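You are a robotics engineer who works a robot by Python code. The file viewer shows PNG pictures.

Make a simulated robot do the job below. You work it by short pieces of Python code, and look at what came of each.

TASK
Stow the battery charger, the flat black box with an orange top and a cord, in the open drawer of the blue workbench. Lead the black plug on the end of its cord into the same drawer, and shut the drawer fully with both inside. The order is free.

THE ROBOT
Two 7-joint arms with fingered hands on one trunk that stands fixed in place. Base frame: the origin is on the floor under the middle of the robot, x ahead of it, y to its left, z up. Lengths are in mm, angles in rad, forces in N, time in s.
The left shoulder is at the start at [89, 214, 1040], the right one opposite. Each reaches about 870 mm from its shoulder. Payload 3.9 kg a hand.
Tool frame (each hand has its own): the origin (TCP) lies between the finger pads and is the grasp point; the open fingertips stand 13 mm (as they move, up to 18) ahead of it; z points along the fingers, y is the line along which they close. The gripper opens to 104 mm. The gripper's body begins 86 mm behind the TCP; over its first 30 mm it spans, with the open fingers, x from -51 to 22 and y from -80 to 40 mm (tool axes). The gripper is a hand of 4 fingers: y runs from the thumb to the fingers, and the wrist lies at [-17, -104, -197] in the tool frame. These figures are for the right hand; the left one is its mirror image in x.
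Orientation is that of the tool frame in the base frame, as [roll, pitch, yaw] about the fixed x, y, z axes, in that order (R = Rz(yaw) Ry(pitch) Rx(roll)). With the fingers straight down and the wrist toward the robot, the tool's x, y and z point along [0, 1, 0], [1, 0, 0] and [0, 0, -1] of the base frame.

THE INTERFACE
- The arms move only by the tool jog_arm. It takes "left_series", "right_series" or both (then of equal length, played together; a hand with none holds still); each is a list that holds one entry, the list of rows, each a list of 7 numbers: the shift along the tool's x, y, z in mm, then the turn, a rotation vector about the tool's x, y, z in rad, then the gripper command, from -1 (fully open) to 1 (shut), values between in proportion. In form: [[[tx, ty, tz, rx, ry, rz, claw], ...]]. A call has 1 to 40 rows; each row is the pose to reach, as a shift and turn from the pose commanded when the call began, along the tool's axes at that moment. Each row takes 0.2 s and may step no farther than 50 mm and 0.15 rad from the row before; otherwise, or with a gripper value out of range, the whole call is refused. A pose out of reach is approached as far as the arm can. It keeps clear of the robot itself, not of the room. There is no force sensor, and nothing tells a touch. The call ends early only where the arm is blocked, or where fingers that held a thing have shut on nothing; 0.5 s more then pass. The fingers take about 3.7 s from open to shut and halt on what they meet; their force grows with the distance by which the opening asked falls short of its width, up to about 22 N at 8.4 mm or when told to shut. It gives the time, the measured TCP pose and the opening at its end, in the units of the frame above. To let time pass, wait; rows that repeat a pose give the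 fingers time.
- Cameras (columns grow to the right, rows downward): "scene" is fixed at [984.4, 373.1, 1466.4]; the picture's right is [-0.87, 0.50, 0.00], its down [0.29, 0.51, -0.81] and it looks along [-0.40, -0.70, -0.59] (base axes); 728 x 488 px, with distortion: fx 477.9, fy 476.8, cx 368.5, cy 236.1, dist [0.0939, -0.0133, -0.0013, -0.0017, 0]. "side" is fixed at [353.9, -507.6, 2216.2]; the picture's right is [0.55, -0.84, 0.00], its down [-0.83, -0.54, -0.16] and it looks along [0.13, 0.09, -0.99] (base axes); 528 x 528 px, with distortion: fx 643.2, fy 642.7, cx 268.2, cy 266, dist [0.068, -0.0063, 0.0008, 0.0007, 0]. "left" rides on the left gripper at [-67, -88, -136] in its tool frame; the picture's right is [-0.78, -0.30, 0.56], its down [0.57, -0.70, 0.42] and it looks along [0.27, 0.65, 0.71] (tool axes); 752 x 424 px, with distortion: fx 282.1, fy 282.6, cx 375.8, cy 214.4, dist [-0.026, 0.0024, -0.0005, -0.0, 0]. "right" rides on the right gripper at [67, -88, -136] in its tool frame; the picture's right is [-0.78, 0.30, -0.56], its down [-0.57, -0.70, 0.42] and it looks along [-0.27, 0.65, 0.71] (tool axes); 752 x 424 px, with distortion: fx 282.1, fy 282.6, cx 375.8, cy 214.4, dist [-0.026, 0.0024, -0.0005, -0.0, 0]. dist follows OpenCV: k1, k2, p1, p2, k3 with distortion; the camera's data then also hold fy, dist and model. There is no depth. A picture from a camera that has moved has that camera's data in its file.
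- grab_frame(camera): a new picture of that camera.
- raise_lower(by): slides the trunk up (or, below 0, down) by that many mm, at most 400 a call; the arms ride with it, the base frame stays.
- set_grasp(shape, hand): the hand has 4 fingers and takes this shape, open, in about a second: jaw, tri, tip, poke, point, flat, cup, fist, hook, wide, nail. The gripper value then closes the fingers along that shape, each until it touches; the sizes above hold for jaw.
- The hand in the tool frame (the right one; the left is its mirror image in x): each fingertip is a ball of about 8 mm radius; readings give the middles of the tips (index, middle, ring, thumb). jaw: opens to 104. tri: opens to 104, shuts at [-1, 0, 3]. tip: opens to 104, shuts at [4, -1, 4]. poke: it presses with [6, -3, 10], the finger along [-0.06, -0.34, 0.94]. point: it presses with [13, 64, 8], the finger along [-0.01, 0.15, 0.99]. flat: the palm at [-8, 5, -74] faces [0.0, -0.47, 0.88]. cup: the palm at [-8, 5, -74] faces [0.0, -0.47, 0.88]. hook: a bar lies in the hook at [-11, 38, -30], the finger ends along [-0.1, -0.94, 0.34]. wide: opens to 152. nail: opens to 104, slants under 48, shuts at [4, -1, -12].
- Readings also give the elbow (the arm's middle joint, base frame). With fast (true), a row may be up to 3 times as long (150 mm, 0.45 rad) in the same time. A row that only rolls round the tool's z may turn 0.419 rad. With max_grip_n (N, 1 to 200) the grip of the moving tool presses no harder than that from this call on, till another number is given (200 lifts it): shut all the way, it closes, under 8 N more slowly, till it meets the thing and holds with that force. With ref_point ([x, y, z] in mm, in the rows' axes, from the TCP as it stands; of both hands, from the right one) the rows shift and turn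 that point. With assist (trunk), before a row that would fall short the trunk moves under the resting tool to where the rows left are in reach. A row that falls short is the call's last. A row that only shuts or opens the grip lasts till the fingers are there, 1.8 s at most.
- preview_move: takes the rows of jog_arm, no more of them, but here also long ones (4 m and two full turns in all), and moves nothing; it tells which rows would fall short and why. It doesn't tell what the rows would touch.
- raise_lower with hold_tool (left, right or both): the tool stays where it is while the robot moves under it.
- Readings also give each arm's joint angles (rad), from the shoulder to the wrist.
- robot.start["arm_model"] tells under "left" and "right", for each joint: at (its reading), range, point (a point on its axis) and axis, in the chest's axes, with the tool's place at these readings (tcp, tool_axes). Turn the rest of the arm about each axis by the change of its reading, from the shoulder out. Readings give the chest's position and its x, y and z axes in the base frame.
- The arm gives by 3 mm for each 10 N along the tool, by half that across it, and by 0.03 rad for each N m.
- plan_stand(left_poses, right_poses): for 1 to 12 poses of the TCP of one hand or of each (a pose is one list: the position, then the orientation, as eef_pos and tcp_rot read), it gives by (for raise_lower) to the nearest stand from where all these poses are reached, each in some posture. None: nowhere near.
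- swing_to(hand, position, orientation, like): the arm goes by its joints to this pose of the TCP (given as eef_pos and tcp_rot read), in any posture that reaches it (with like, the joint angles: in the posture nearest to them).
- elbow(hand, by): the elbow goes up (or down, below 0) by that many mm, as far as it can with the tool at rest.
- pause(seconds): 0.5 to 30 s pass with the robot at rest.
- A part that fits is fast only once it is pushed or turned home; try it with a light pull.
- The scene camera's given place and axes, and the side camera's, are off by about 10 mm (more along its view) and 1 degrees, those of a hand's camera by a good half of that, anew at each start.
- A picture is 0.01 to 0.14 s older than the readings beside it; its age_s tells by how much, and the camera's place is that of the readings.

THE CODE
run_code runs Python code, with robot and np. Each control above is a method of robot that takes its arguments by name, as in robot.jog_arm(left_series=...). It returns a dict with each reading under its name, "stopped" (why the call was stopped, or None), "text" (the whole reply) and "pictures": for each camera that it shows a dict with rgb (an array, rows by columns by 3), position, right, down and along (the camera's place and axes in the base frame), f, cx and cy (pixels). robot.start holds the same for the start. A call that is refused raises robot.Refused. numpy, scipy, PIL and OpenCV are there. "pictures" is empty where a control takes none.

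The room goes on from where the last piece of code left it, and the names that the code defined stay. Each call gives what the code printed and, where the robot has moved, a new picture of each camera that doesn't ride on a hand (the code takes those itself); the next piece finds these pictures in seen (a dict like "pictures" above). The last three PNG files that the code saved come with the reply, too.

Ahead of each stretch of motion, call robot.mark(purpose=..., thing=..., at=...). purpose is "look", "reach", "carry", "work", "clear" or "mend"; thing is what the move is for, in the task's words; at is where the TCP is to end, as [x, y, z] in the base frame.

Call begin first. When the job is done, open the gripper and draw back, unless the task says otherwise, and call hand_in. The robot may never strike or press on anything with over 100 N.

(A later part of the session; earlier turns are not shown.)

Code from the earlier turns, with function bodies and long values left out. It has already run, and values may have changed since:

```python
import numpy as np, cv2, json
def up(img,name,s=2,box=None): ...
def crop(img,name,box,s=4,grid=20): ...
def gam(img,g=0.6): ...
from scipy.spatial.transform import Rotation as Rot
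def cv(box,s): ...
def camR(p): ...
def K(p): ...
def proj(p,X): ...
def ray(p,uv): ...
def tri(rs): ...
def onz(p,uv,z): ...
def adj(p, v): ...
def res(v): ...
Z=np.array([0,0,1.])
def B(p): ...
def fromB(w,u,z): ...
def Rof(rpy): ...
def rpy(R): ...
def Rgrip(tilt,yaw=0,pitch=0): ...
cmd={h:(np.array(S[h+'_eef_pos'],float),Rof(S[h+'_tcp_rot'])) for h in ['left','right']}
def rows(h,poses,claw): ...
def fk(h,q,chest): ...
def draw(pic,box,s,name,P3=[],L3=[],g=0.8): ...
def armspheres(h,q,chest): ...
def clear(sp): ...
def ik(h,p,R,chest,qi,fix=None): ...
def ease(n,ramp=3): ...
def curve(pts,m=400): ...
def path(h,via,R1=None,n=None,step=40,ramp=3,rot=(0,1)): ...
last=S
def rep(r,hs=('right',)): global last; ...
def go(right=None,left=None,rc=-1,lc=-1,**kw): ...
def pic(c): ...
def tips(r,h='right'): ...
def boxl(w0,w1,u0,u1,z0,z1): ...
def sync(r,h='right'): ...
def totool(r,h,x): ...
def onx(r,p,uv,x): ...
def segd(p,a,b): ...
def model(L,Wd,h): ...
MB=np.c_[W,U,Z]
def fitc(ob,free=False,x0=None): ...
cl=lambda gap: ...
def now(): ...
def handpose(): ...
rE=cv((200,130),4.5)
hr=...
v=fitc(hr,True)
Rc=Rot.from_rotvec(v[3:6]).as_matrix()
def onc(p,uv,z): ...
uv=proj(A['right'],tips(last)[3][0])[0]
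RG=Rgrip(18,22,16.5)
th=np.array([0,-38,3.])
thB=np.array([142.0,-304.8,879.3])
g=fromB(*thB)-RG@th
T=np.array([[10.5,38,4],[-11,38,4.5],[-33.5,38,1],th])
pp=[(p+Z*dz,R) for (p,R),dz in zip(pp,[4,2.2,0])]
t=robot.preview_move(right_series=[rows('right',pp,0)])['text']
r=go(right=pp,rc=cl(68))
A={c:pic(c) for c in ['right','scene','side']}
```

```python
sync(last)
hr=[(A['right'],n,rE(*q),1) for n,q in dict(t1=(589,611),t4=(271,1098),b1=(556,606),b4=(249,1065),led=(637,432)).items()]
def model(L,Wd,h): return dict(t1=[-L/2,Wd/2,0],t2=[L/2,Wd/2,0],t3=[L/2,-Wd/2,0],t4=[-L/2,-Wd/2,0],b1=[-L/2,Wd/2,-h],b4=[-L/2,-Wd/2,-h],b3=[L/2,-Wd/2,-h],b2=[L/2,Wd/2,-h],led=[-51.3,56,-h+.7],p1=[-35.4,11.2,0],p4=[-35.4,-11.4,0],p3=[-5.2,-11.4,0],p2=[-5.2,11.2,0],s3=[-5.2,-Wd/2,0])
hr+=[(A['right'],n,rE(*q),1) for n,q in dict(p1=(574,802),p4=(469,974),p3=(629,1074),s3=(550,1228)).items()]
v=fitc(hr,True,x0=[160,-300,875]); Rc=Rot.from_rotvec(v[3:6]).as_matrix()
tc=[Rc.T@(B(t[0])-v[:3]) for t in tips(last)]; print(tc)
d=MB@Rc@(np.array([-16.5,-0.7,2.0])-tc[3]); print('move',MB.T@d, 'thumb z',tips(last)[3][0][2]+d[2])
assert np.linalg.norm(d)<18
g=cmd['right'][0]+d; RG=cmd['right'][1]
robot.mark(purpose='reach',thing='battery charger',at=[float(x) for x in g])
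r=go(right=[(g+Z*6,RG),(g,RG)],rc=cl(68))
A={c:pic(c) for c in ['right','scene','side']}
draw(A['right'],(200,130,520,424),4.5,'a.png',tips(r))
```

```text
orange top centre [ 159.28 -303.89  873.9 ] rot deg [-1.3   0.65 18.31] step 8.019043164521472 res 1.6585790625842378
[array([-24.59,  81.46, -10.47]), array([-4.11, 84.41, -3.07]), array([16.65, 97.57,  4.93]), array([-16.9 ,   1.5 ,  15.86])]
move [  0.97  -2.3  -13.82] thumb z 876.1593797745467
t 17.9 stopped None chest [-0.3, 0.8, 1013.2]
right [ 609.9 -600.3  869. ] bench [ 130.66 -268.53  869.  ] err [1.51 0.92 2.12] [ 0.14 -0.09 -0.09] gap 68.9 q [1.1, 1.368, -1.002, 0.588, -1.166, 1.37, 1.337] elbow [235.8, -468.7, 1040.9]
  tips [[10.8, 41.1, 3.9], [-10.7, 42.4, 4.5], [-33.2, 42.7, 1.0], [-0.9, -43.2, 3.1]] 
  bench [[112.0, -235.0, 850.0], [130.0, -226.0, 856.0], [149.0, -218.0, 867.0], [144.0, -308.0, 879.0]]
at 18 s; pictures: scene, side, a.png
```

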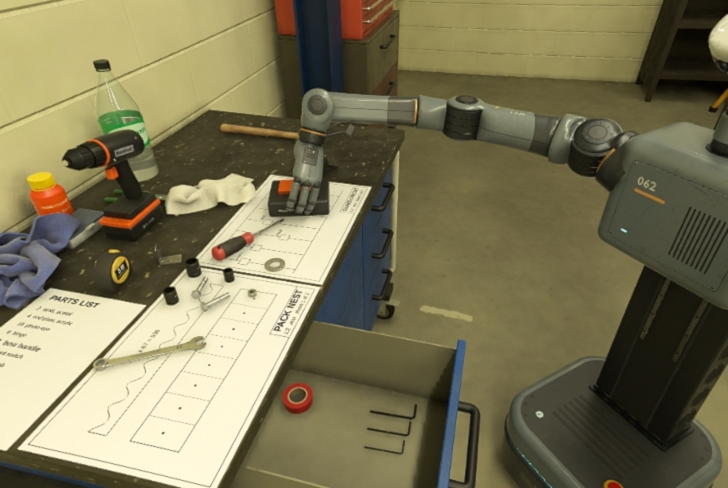

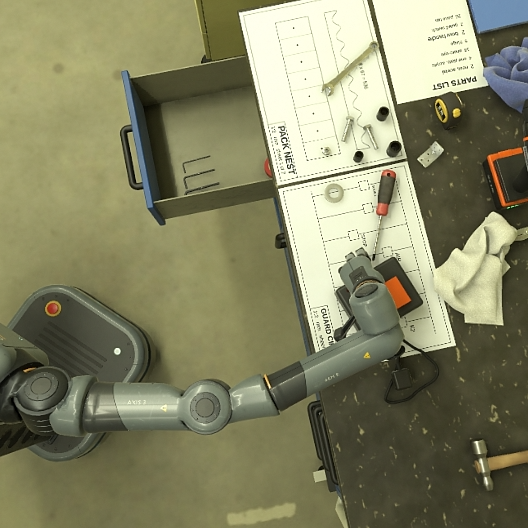

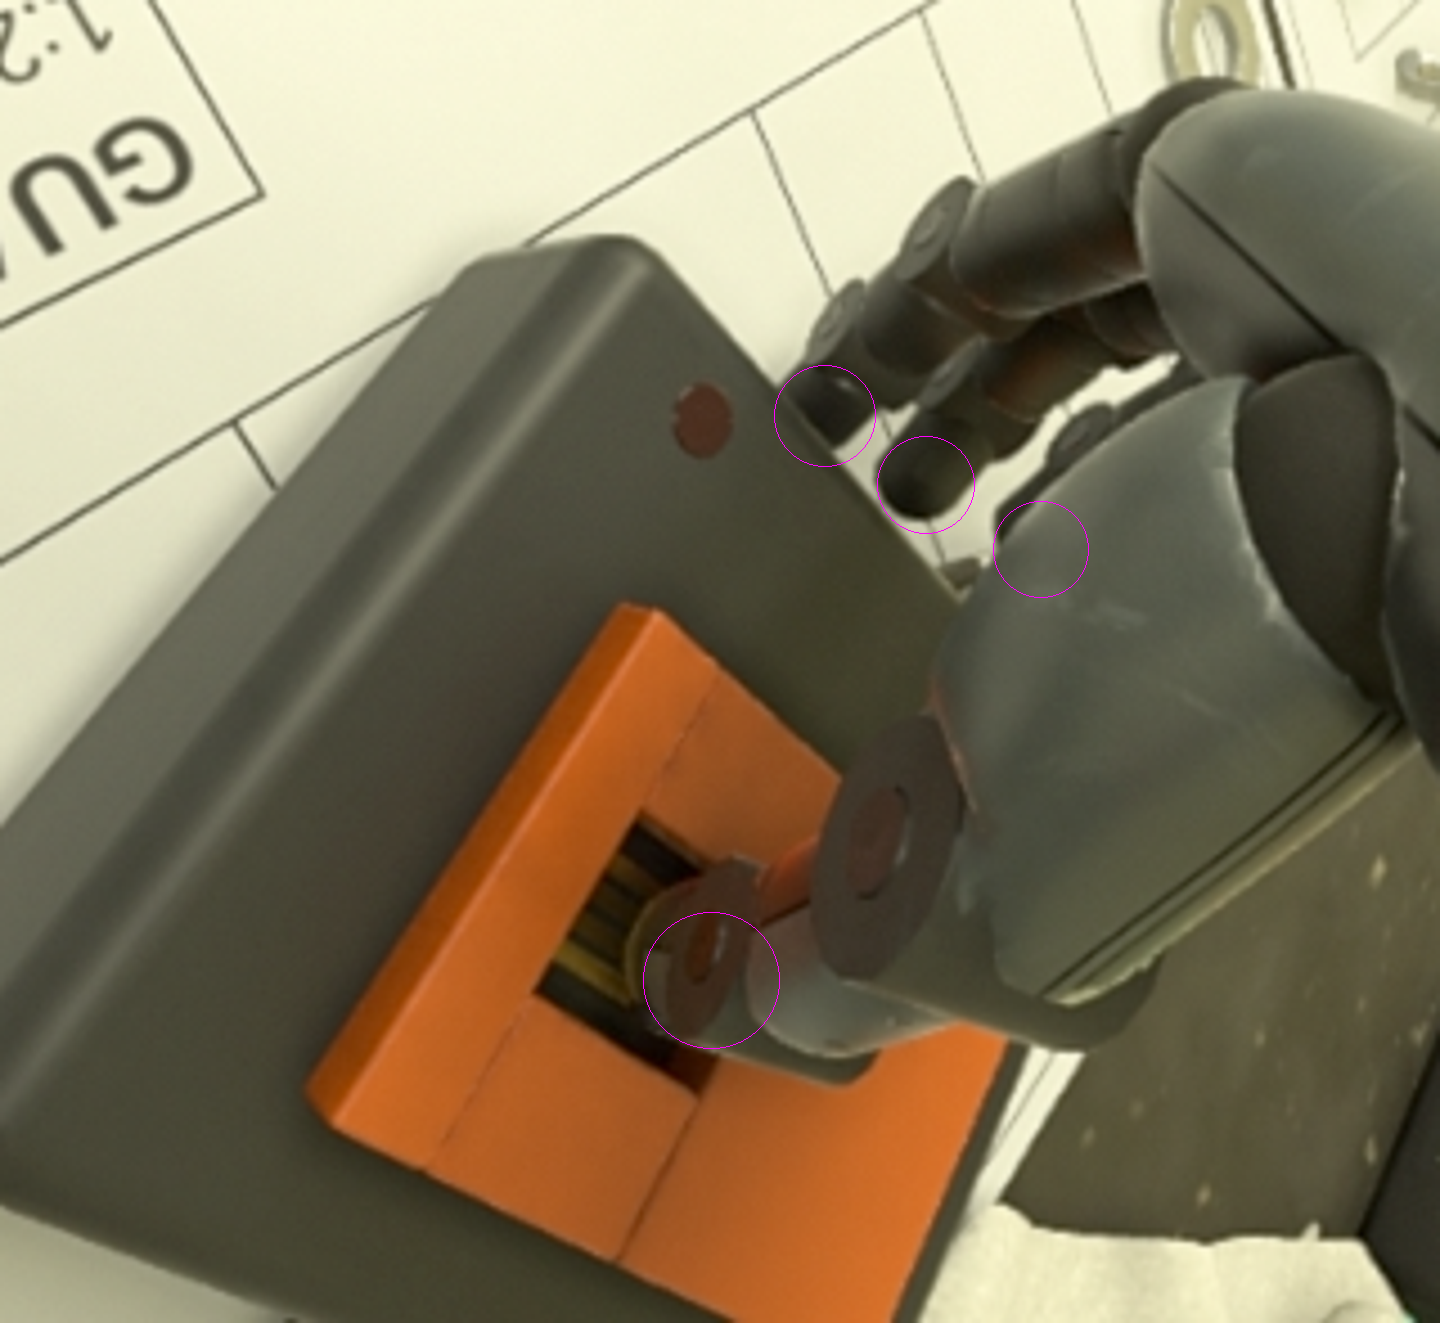

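```python
r=now(); print(r['text']); print([B(x) for x in r['right fingertips at the last pose, as now bent (base frame)']])
p,R=handpose(); print(B(p),B(cmd['right'][0]),np.degrees(Rot.from_matrix(RG.T@R).as_rotvec()))
print([B(p+R@np.array(t)) for t in last['right_fingertips']])
hr=[(A['right'],n,rE(*q),1) for n,q in dict(t1=(658,608),t4=(333,1127),b1=(624,602),b4=(305,1091),led=(703,420),p1=(645,806),p4=(530,992),p3=(700,1100),s3=(618,1262)).items()]
v=fitc(hr,True,x0=[160,-300,875]); Rc=Rot.from_rotvec(v[3:6]).as_matrix()
print([Rc.T@(B(p+R@np.array(t))-v[:3]) for t in last['right_fingertips']])
```

```text
every row is in reach
right fingertips at the last pose, as now bent (base frame): [[619.0, -564.0, 848.0], [638.0, -571.0, 855.0], [658.0, -577.0, 865.0], [591.0, -639.0, 877.0]]
[array([ 111.86, -236.17,  848.  ]), array([ 130.36, -227.94,  855.  ]), array([ 148.88, -218.29,  865.  ]), array([ 144.1 , -309.45,  877.  ])]
[ 130.74 -270.55  868.58] [ 130.22 -270.25  866.88] [ 0.05 -0.04  0.01]
[array([ 111.78, -237.15,  849.97]), array([ 130.58, -228.45,  855.92]), array([ 148.9 , -219.65,  866.18]), array([ 144.31, -310.52,  878.3 ])]
orange top centre [ 159.93 -303.2   874.65] rot deg [-1.4   0.09 17.98] step 7.998258447901853 res 1.8824051690453416
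[array([-25.28,  78.26, -22.96]), array([ -4.75,  80.59, -16.85]), array([15.34, 83.06, -6.42]), array([-17.14,  -2.22,   3.51])]
at 18 s; pictures: scene, side
```

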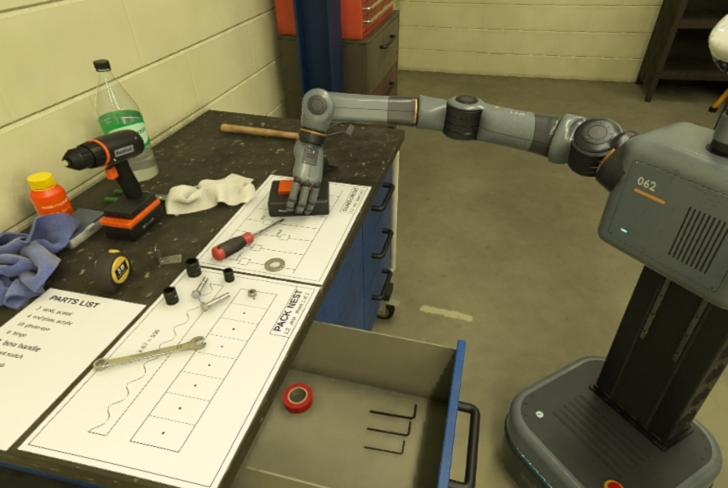

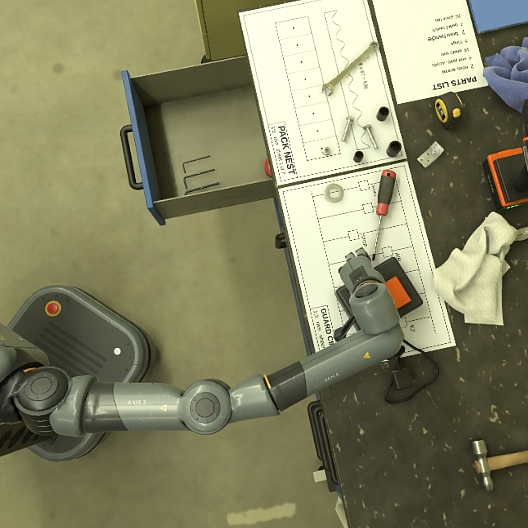

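```python
g=cmd['right'][0]+Z*2.8
robot.mark(purpose='reach',thing='battery charger',at=[float(x) for x in g])
r=go(right=[(g,RG)]*4,rc=[cl(68),1,1,1])
A={c:pic(c) for c in ['scene','side','right']}
r2=now(); print([B(x) for x in r2['right fingertips at the last pose, as now bent (base frame)']])
p,R=handpose(); print(B(p),B(cmd['right'][0]))
draw(A['right'],(200,130,520,424),4.5,'a.png',tips(r))
draw(A['scene'],(220,80,420,260),6,'b.png',tips(r))
```

```text
t 19.5 stopped None chest [-0.4, 0.6, 1013.1]
right [ 608.7 -599.9  870.9] bench [ 129.52 -269.08  870.9 ] err [0.31 1.32 1.22] [-0.71 -0.09  0.31] gap 53.0 q [1.1, 1.372, -0.995, 0.585, -1.155, 1.375, 1.333] elbow [239.8, -467.5, 1037.5]
  tips [[10.4, 35.1, 4.2], [-11.2, 33.6, 3.4], [-31.4, 30.6, 0.7], [-0.6, -37.9, 2.3]] 
  bench [[113.0, -241.0, 854.0], [132.0, -235.0, 862.0], [149.0, -230.0, 872.0], [141.0, -304.0, 879.0]]
[array([ 114.6 , -243.28,  853.  ]), array([ 133.1 , -235.05,  860.  ]), array([ 150.86, -228.92,  871.  ]), array([ 144.88, -304.51,  878.  ])]
[ 130.15 -270.52  872.48] [ 130.22 -270.25  869.68]
at 21 s; pictures: scene, side, a.png, b.png
```

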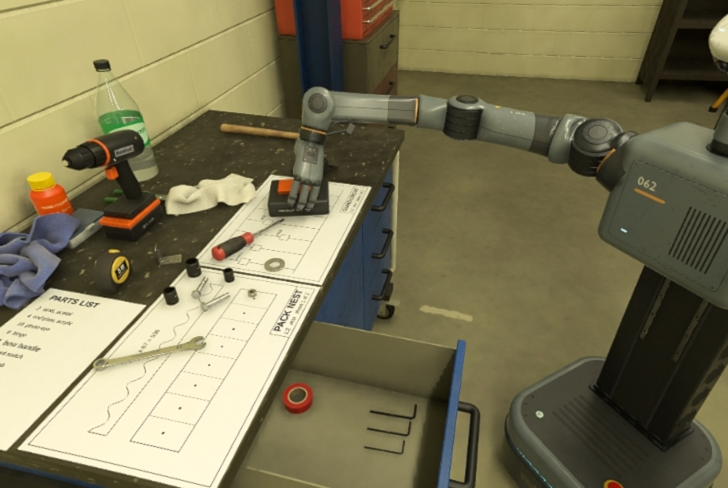

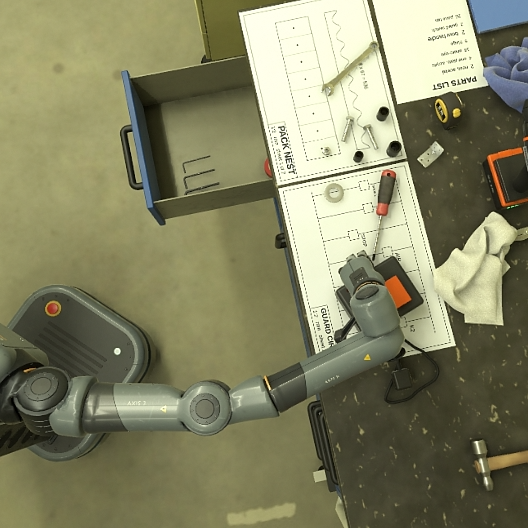

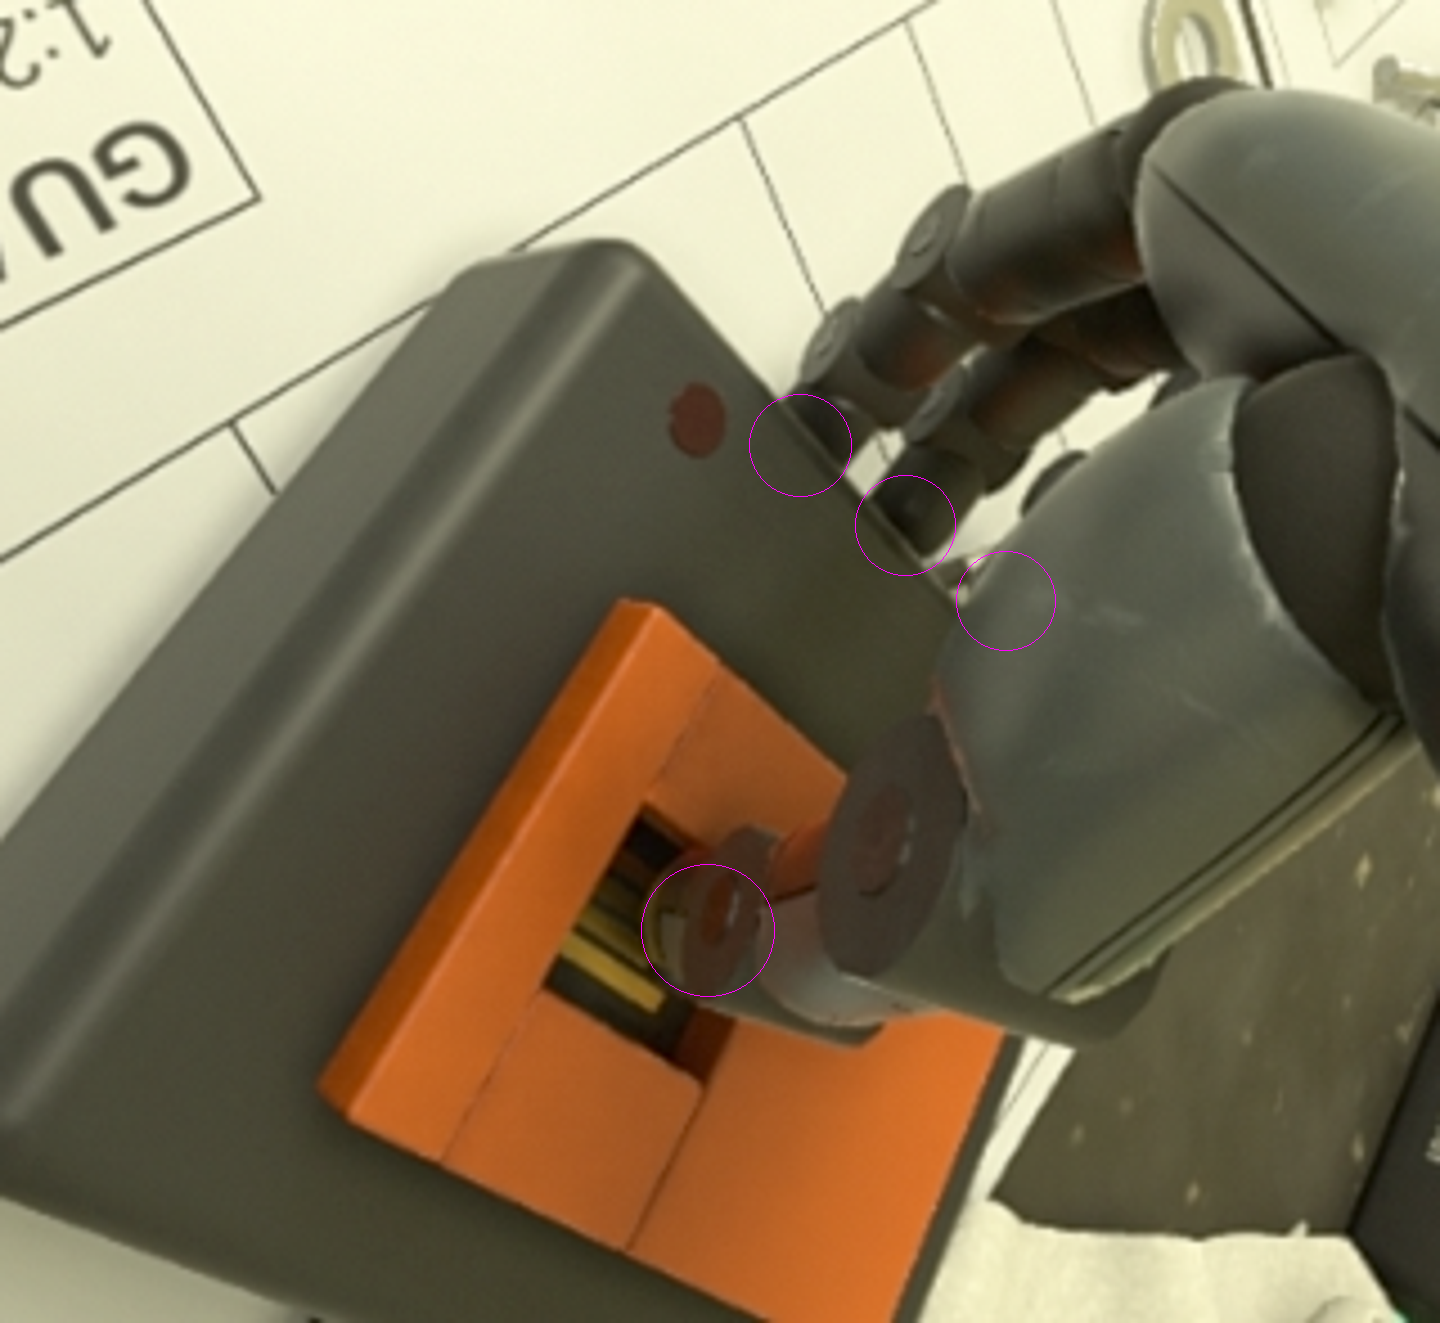

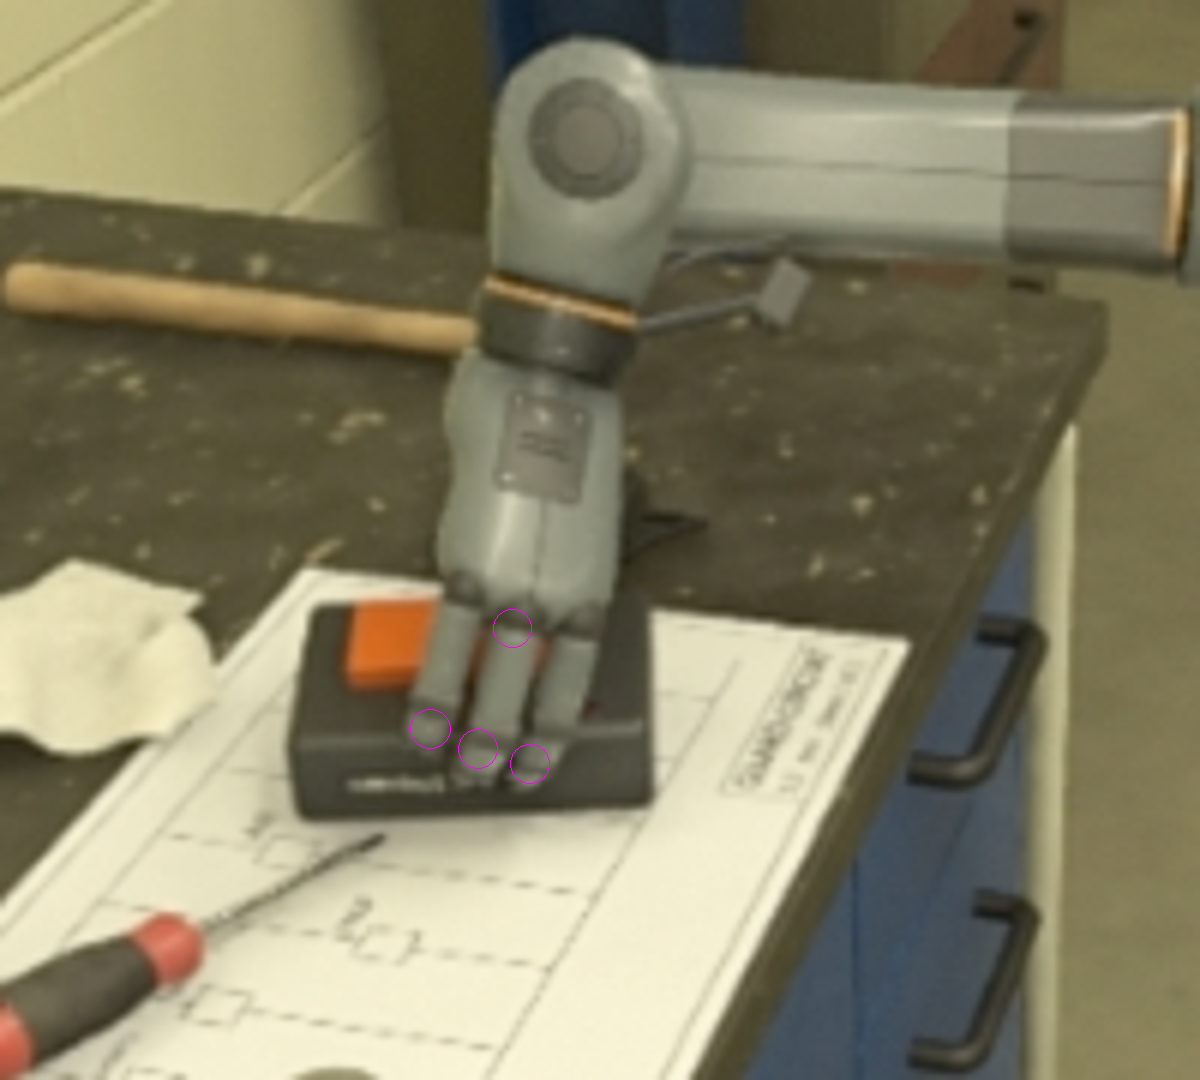

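```python
G0=A['right']
g=cmd['right'][0].copy()
robot.mark(purpose='carry',thing='battery charger',at=[float(x) for x in g+Z*40])
r=go(right=[(g+Z*z,RG) for z in [4,10,19,30,40]],rc=1)
A={c:pic(c) for c in ['scene','side','right']}
draw(A['right'],(200,130,520,424),4.5,'a.png',tips(r))
draw(A['scene'],(220,80,420,260),6,'b.png')
draw(A['side'],(280,210,470,430),6,'c.png')
```

```text
t 23.0 stopped None chest [1.4, -0.6, 1012.8]
right [ 610.4 -602.4  908.7] bench [ 132.48 -269.69  908.7 ] err [ 2.01 -1.18 -0.98] [-0.38  0.24 -0.02] gap 51.3 q [1.215, 1.36, -1.018, 0.517, -1.208, 1.461, 1.337] elbow [248.5, -458.8, 1054.8]
  tips [[10.4, 35.1, 4.2], [-11.2, 33.6, 3.4], [-32.4, 29.9, -0.3], [-4.1, -36.9, 3.1]] 
  bench [[115.0, -242.0, 892.0], [135.0, -235.0, 900.0], [153.0, -231.0, 911.0], [147.0, -303.0, 917.0]]
at 23 s; pictures: scene, side, a.png, b.png, c.png
```

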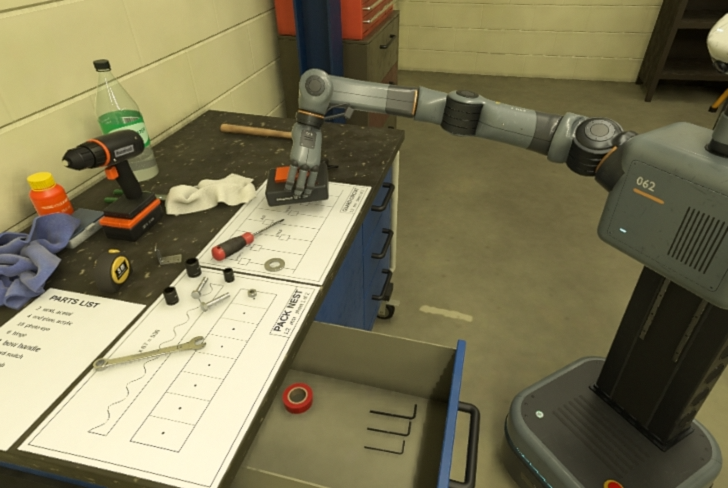

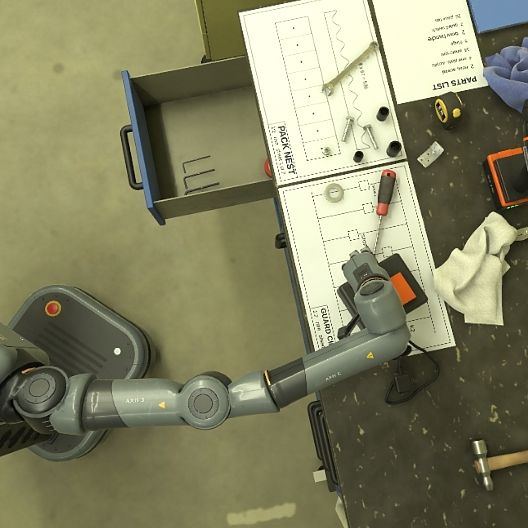

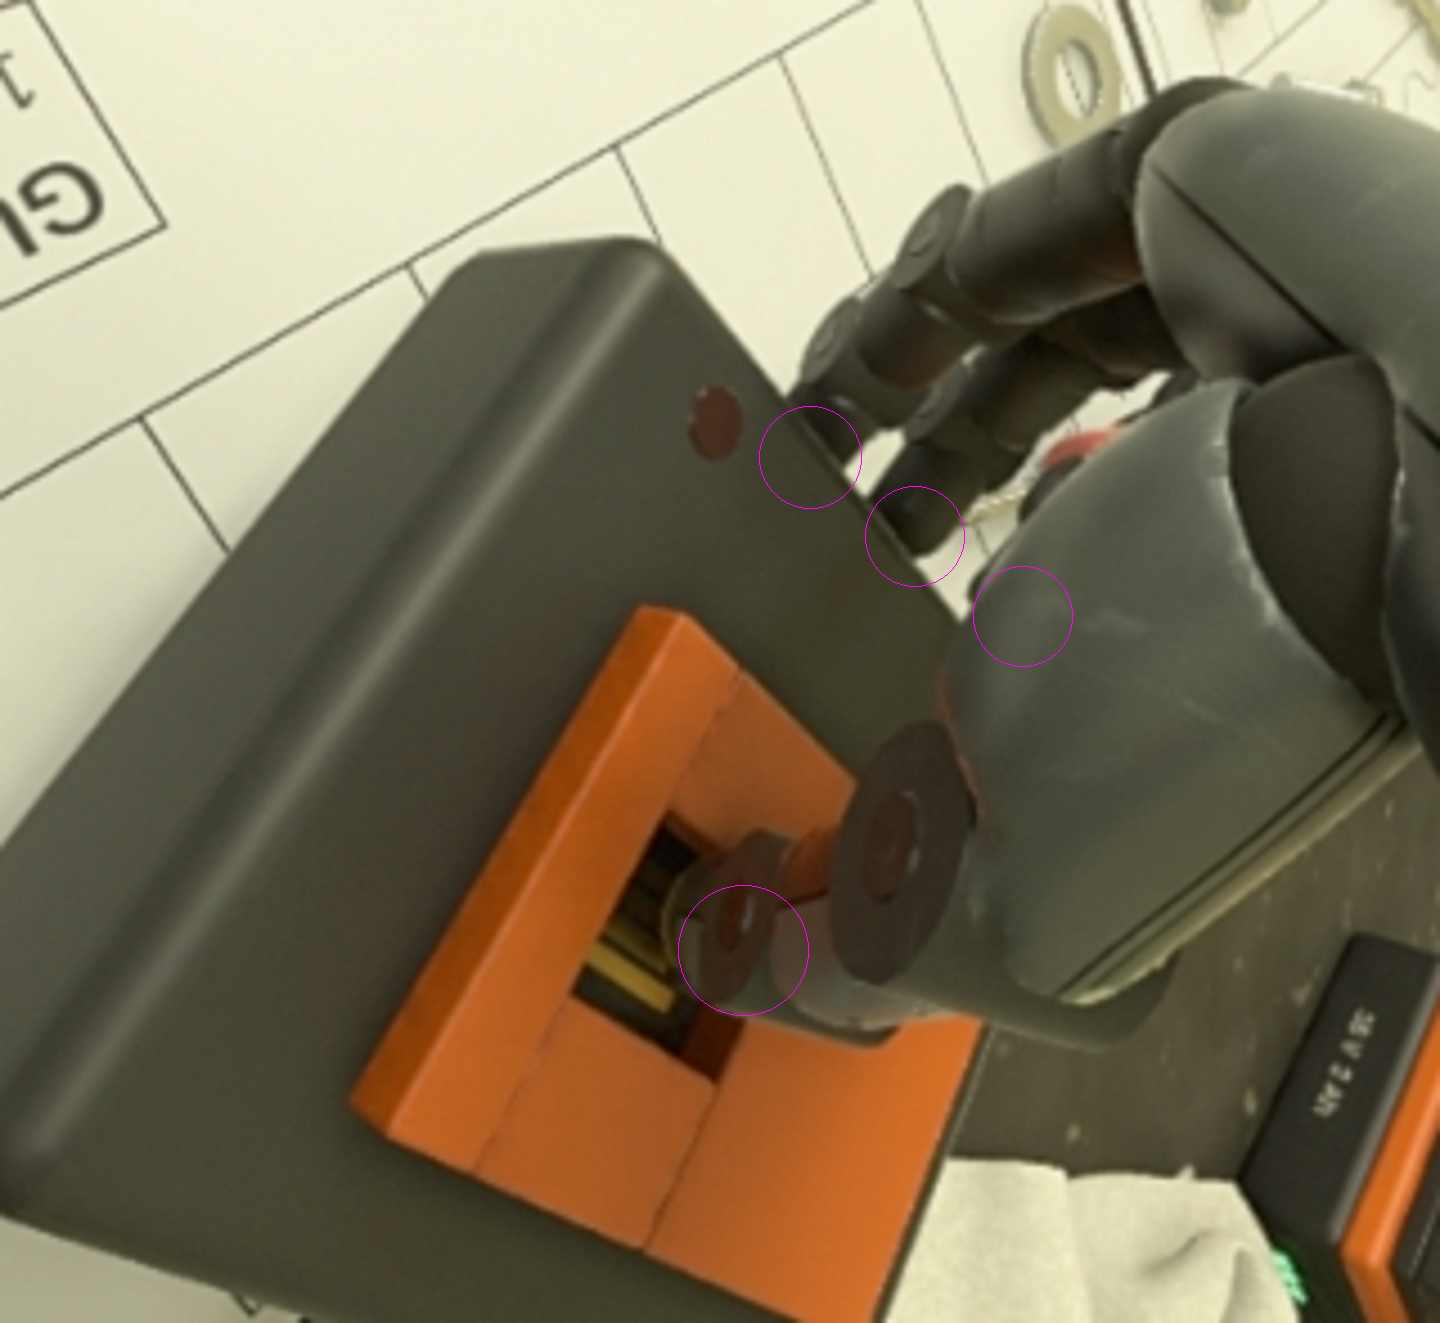

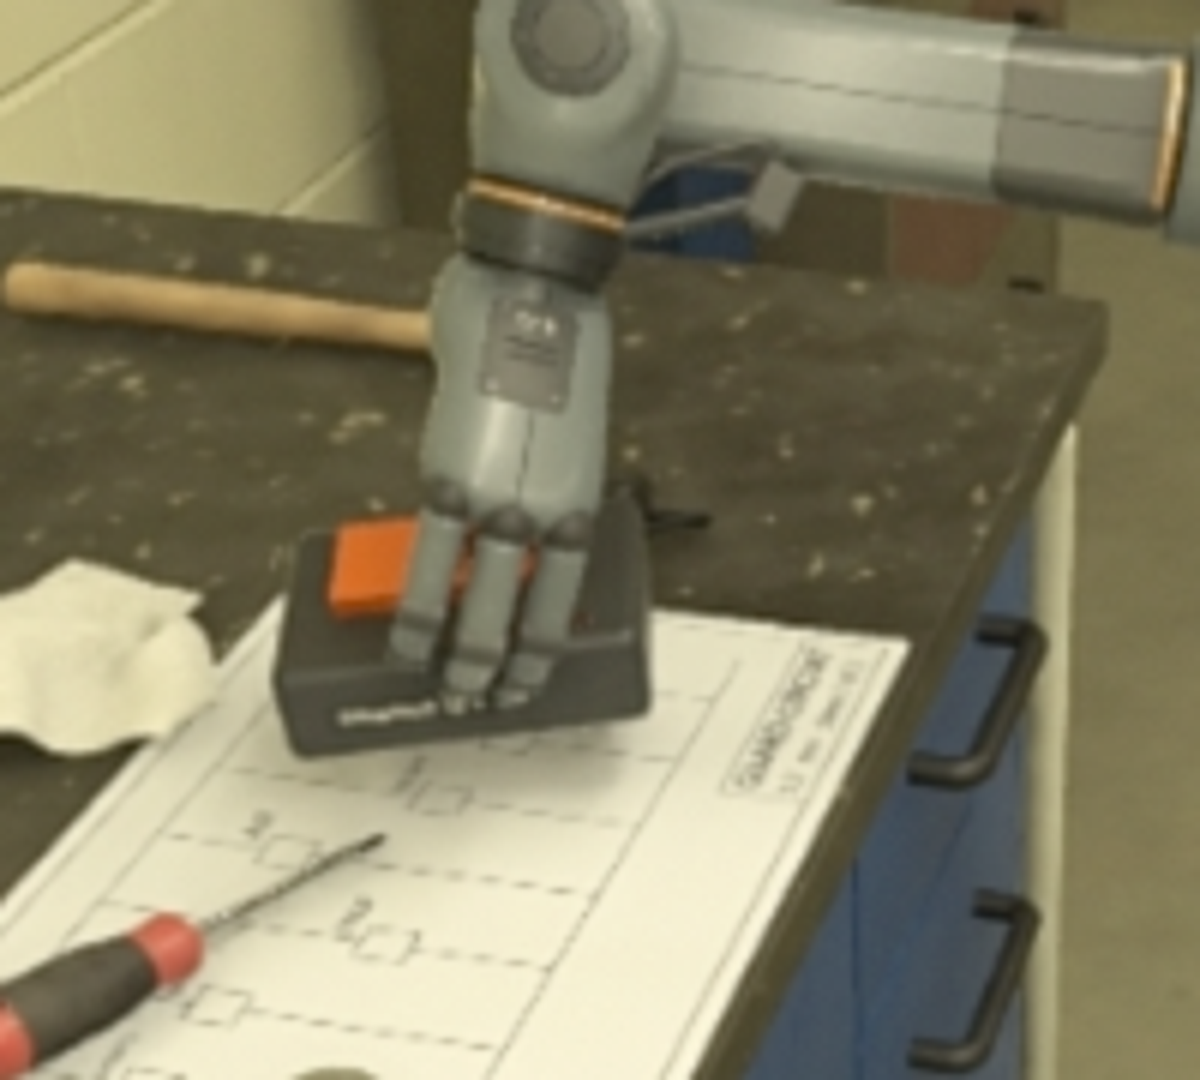

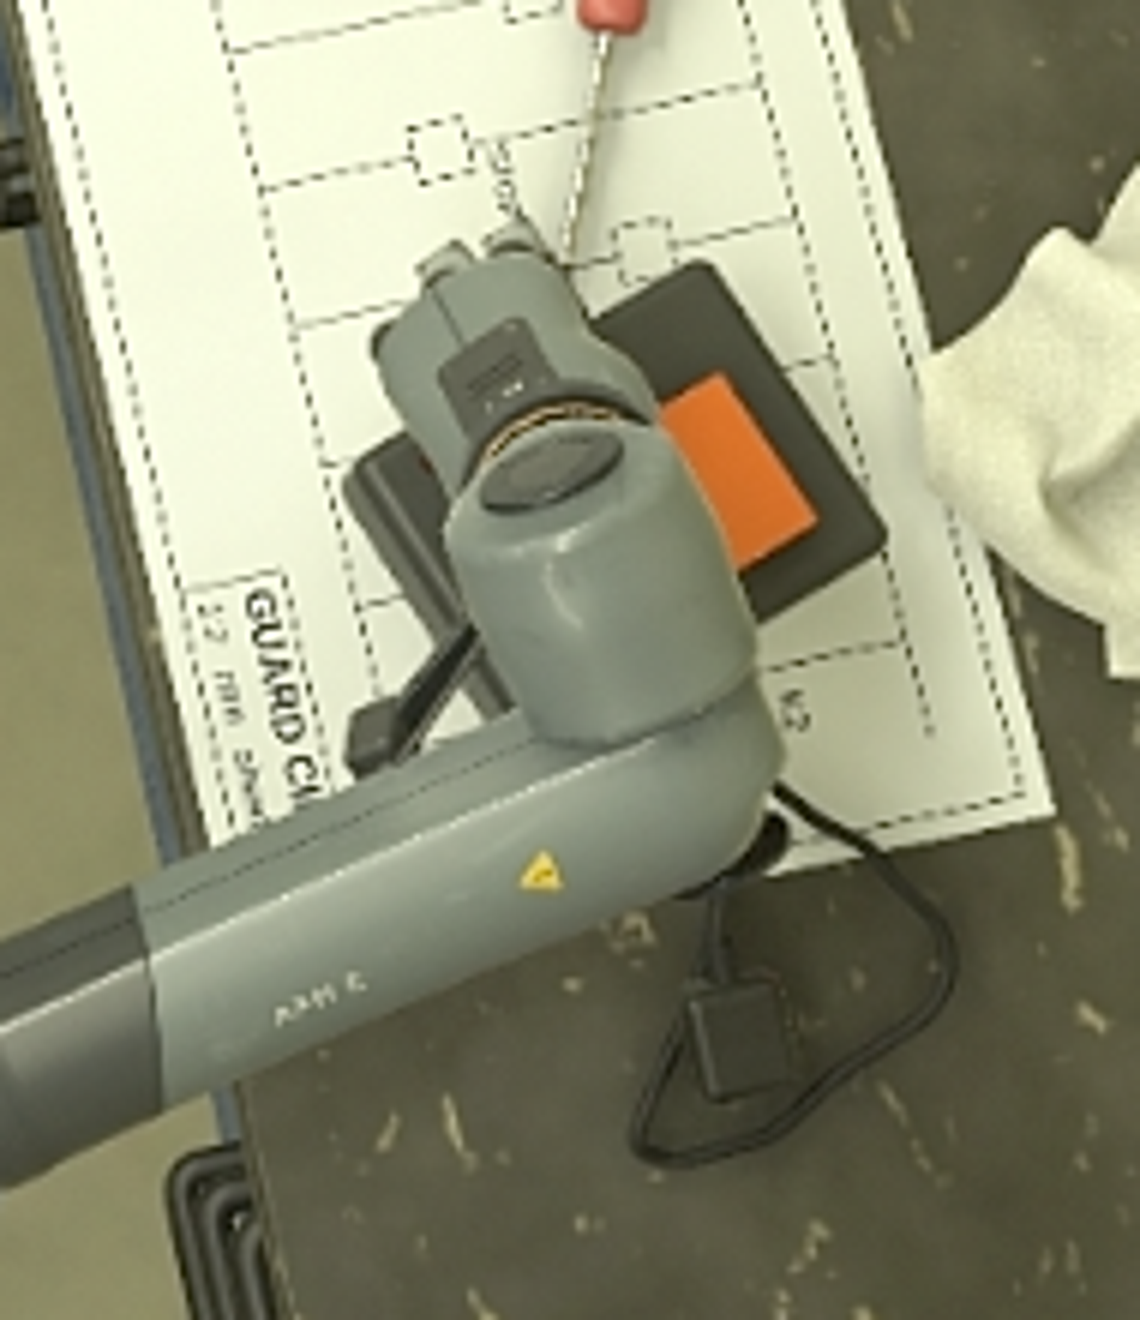

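```python
REF=A['right']['rgb'].copy()
RP={n:np.array(rE(*q)) for n,q in dict(t1=(686,612),t4=(388,1135),b1=(643,603),b4=(349,1103),led=(716,423),p1=(670,810),p4=(570,1003),p3=(716,1083),s3=(645,1251)).items()}
def track(p,ref=None,rp=None):
    ref=REF if ref is None else ref; rp=RP if rp is None else rp
    def ch(im):
        im=im.astype(np.float32); return np.clip(255*(im[...,0]-im[...,1]+15)/(im[...,0]+im[...,1]+40)*1.6,0,255).astype(np.uint8)
    p0=np.array(list(rp.values()),np.float32)[:,None]
    p1,st,er=cv2.calcOpticalFlowPyrLK(ch(ref),ch(p['rgb']),p0,None,winSize=(19,19),maxLevel=2)
    print('shift px',{n:(b-a)[0].round(1).tolist() for n,a,b in zip(rp,p0.astype(float),p1.astype(float))})
    return {n:b[0] for n,b in zip(rp,p1)}
def cpose(p):
    t=track(p); hp,hR=handpose()
    v=fitc([(p,n,uv,1) for n,uv in t.items()],True,x0=B(hp)+[25,-30,3]); Rc=MB@Rot.from_rotvec(v[3:6]).as_matrix()
    print('in hand',hR.T@(fromB(*v[:3])-hp),np.degrees(Rot.from_matrix(hR.T@Rc).as_euler('xyz')))
    return v,hR.T@(fromB(*v[:3])-hp),hR.T@Rc
A={c:pic(c) for c in ['scene','side','right']}
v,Ht,HR=cpose(A['right'])
print(now()['text'])
draw(A['right'],(200,130,520,424),4.5,'a.png')
```

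```text
shift px {'t1': [-0.0, 0.1], 't4': [-0.0, -0.2], 'b1': [0.0, 0.2], 'b4': [0.1, -0.1], 'led': [-0.0, -0.0], 'p1': [-0.0, 0.0], 'p4': [-0.1, 0.1], 'p3': [0.0, -0.0], 's3': [0.1, -0.1]}
orange top centre [ 162.72 -300.55  912.62] rot deg [-3.99  5.47 18.88] step 8.029555741596505 res 1.959693292885163
in hand [-18.6 -36.6  14.5] [-165.59  -24.19  175.62]
every row is in reach
right fingertips at the last pose, as now bent (base frame): [[617.0, -570.0, 893.0], [635.0, -578.0, 900.0], [651.0, -588.0, 911.0], [596.0, -635.0, 918.0]]
at 23 s; pictures: scene, side, a.png
```

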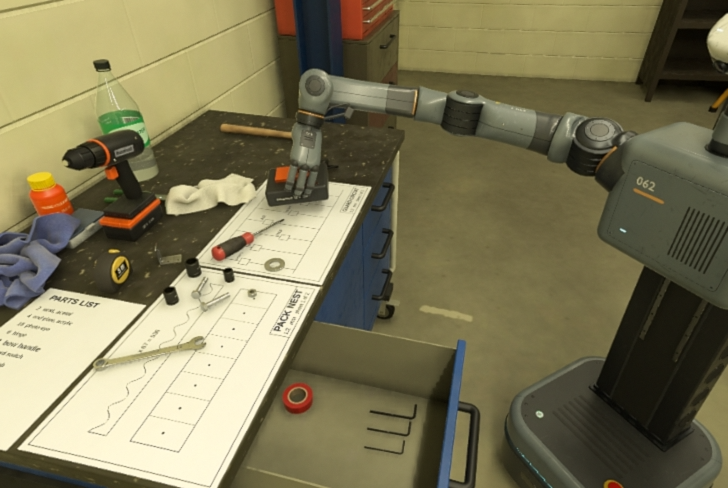

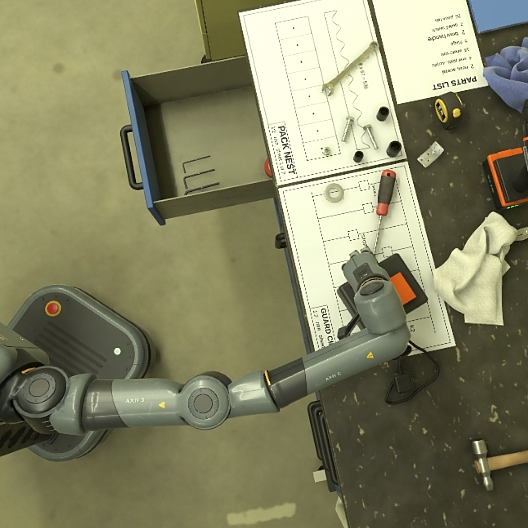

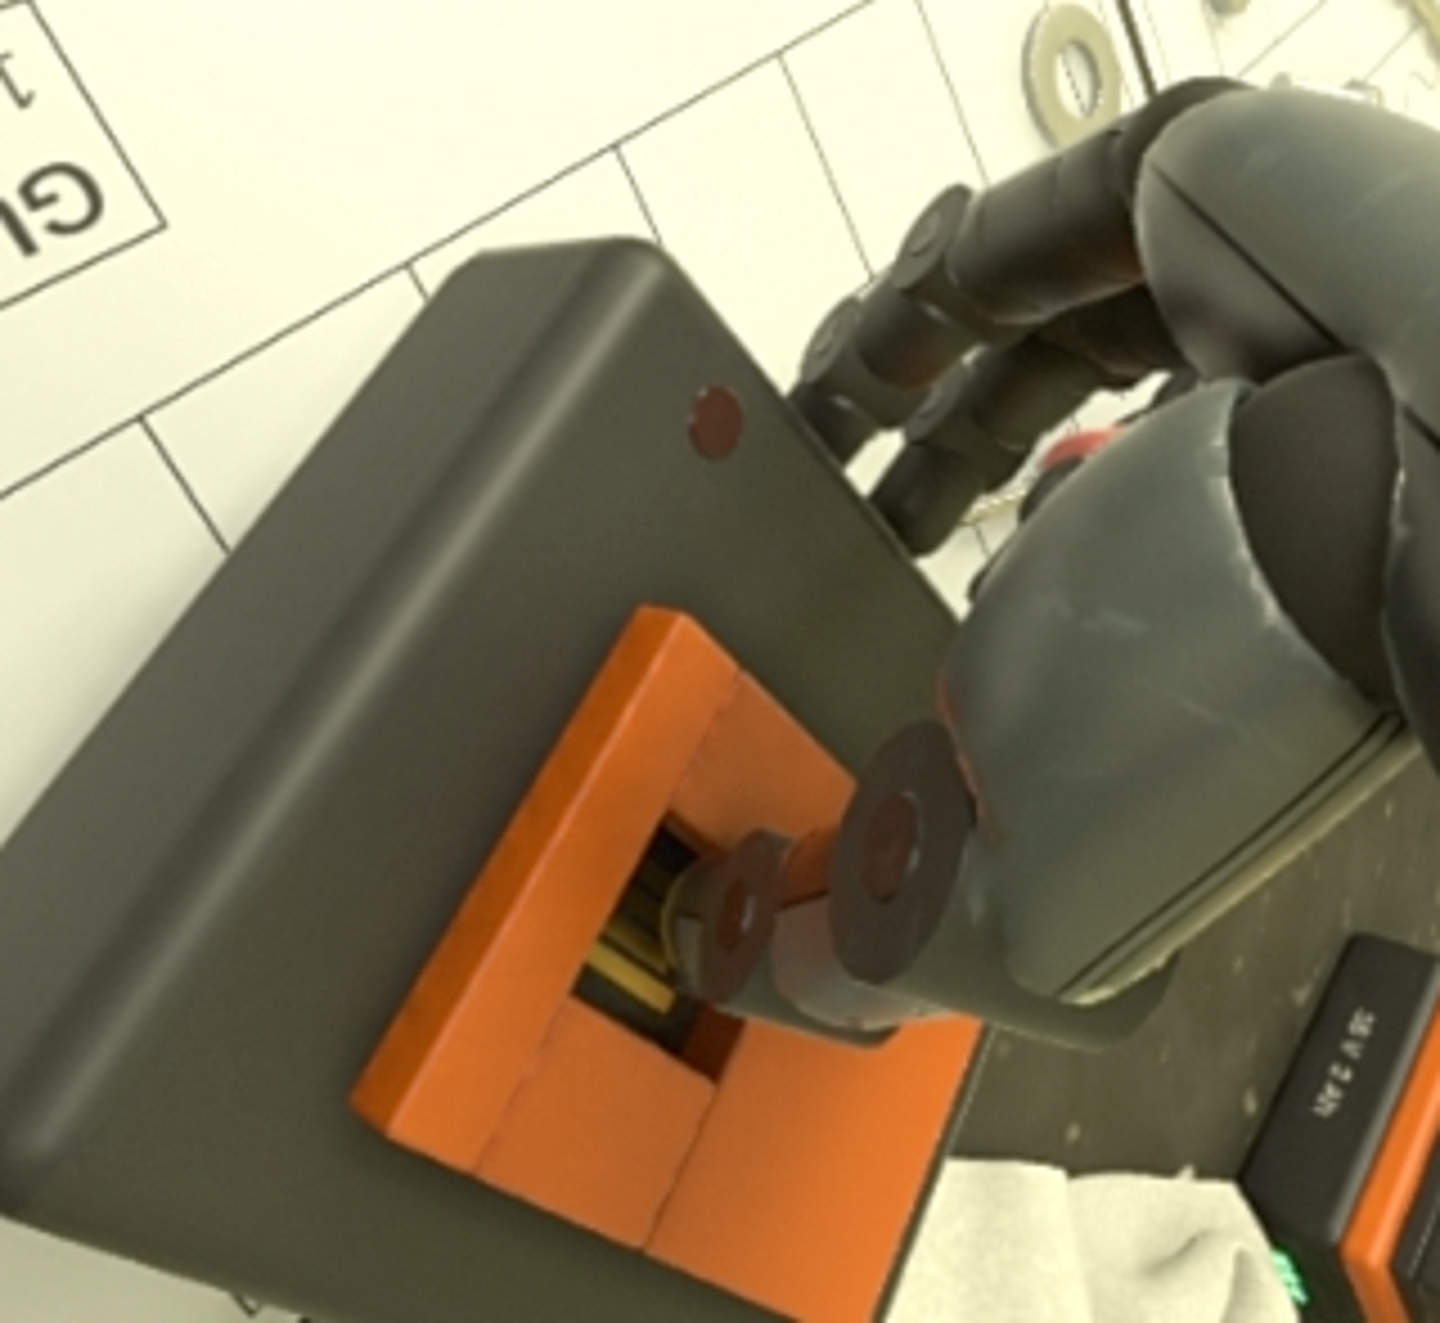

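```python
def trunk(by,**kw):
    r=robot.raise_lower(by=float(by),**kw)
    hold=kw.get('hold_tool')
    for h in cmd:
        if hold not in (h,'both'): cmd[h]=(cmd[h][0]+Z*by,cmd[h][1])
    rep(r)
    if r['stopped']: print(r['text'])
    return r
robot.mark(purpose='carry',thing='battery charger',at=[float(x) for x in cmd['right'][0]+Z*70])
r=trunk(70)
A={c:pic(c) for c in ['scene','side','right']}
v,Ht,HR=cpose(A['right'])
draw(A['scene'],(220,60,420,240),6,'b.png')
draw(A['side'],(280,210,470,430),6,'c.png')
```

```text
t 24.4 stopped None chest [1.5, -1.3, 1081.5]
right [ 610.3 -602.2  979.1] bench [ 132.27 -269.62  979.1 ] err [ 1.91 -0.98 -0.58] [ 0.23  0.05 -0.02] gap 50.7 q [1.203, 1.356, -0.974, 0.52, -1.25, 1.464, 1.342] elbow [247.2, -459.3, 1122.8]
  tips [[10.4, 35.1, 4.2], [-11.2, 33.6, 3.4], [-32.4, 28.6, -0.3], [-0.2, -37.4, 3.0]] 
  bench [[115.0, -242.0, 962.0], [135.0, -235.0, 970.0], [153.0, -232.0, 981.0], [144.0, -304.0, 987.0]]
shift px {'t1': [-1.1, -2.7], 't4': [-3.8, -5.1], 'b1': [-1.0, -2.7], 'b4': [-3.7, -5.1], 'led': [0.3, -2.1], 'p1': [-2.2, -2.8], 'p4': [-3.0, -3.2], 'p3': [-3.1, -2.2], 's3': [-45.8, -414.0]}
orange top centre [  49.17 -301.63 1045.07] rot deg [ 58.82 181.66 -62.59] step 2.2368713251339636 res 206.11986841047718
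in hand [ 63.52 -24.19 -87.52] [49.14 32.52 60.91]
at 25 s; pictures: scene, side, b.png, c.png
```

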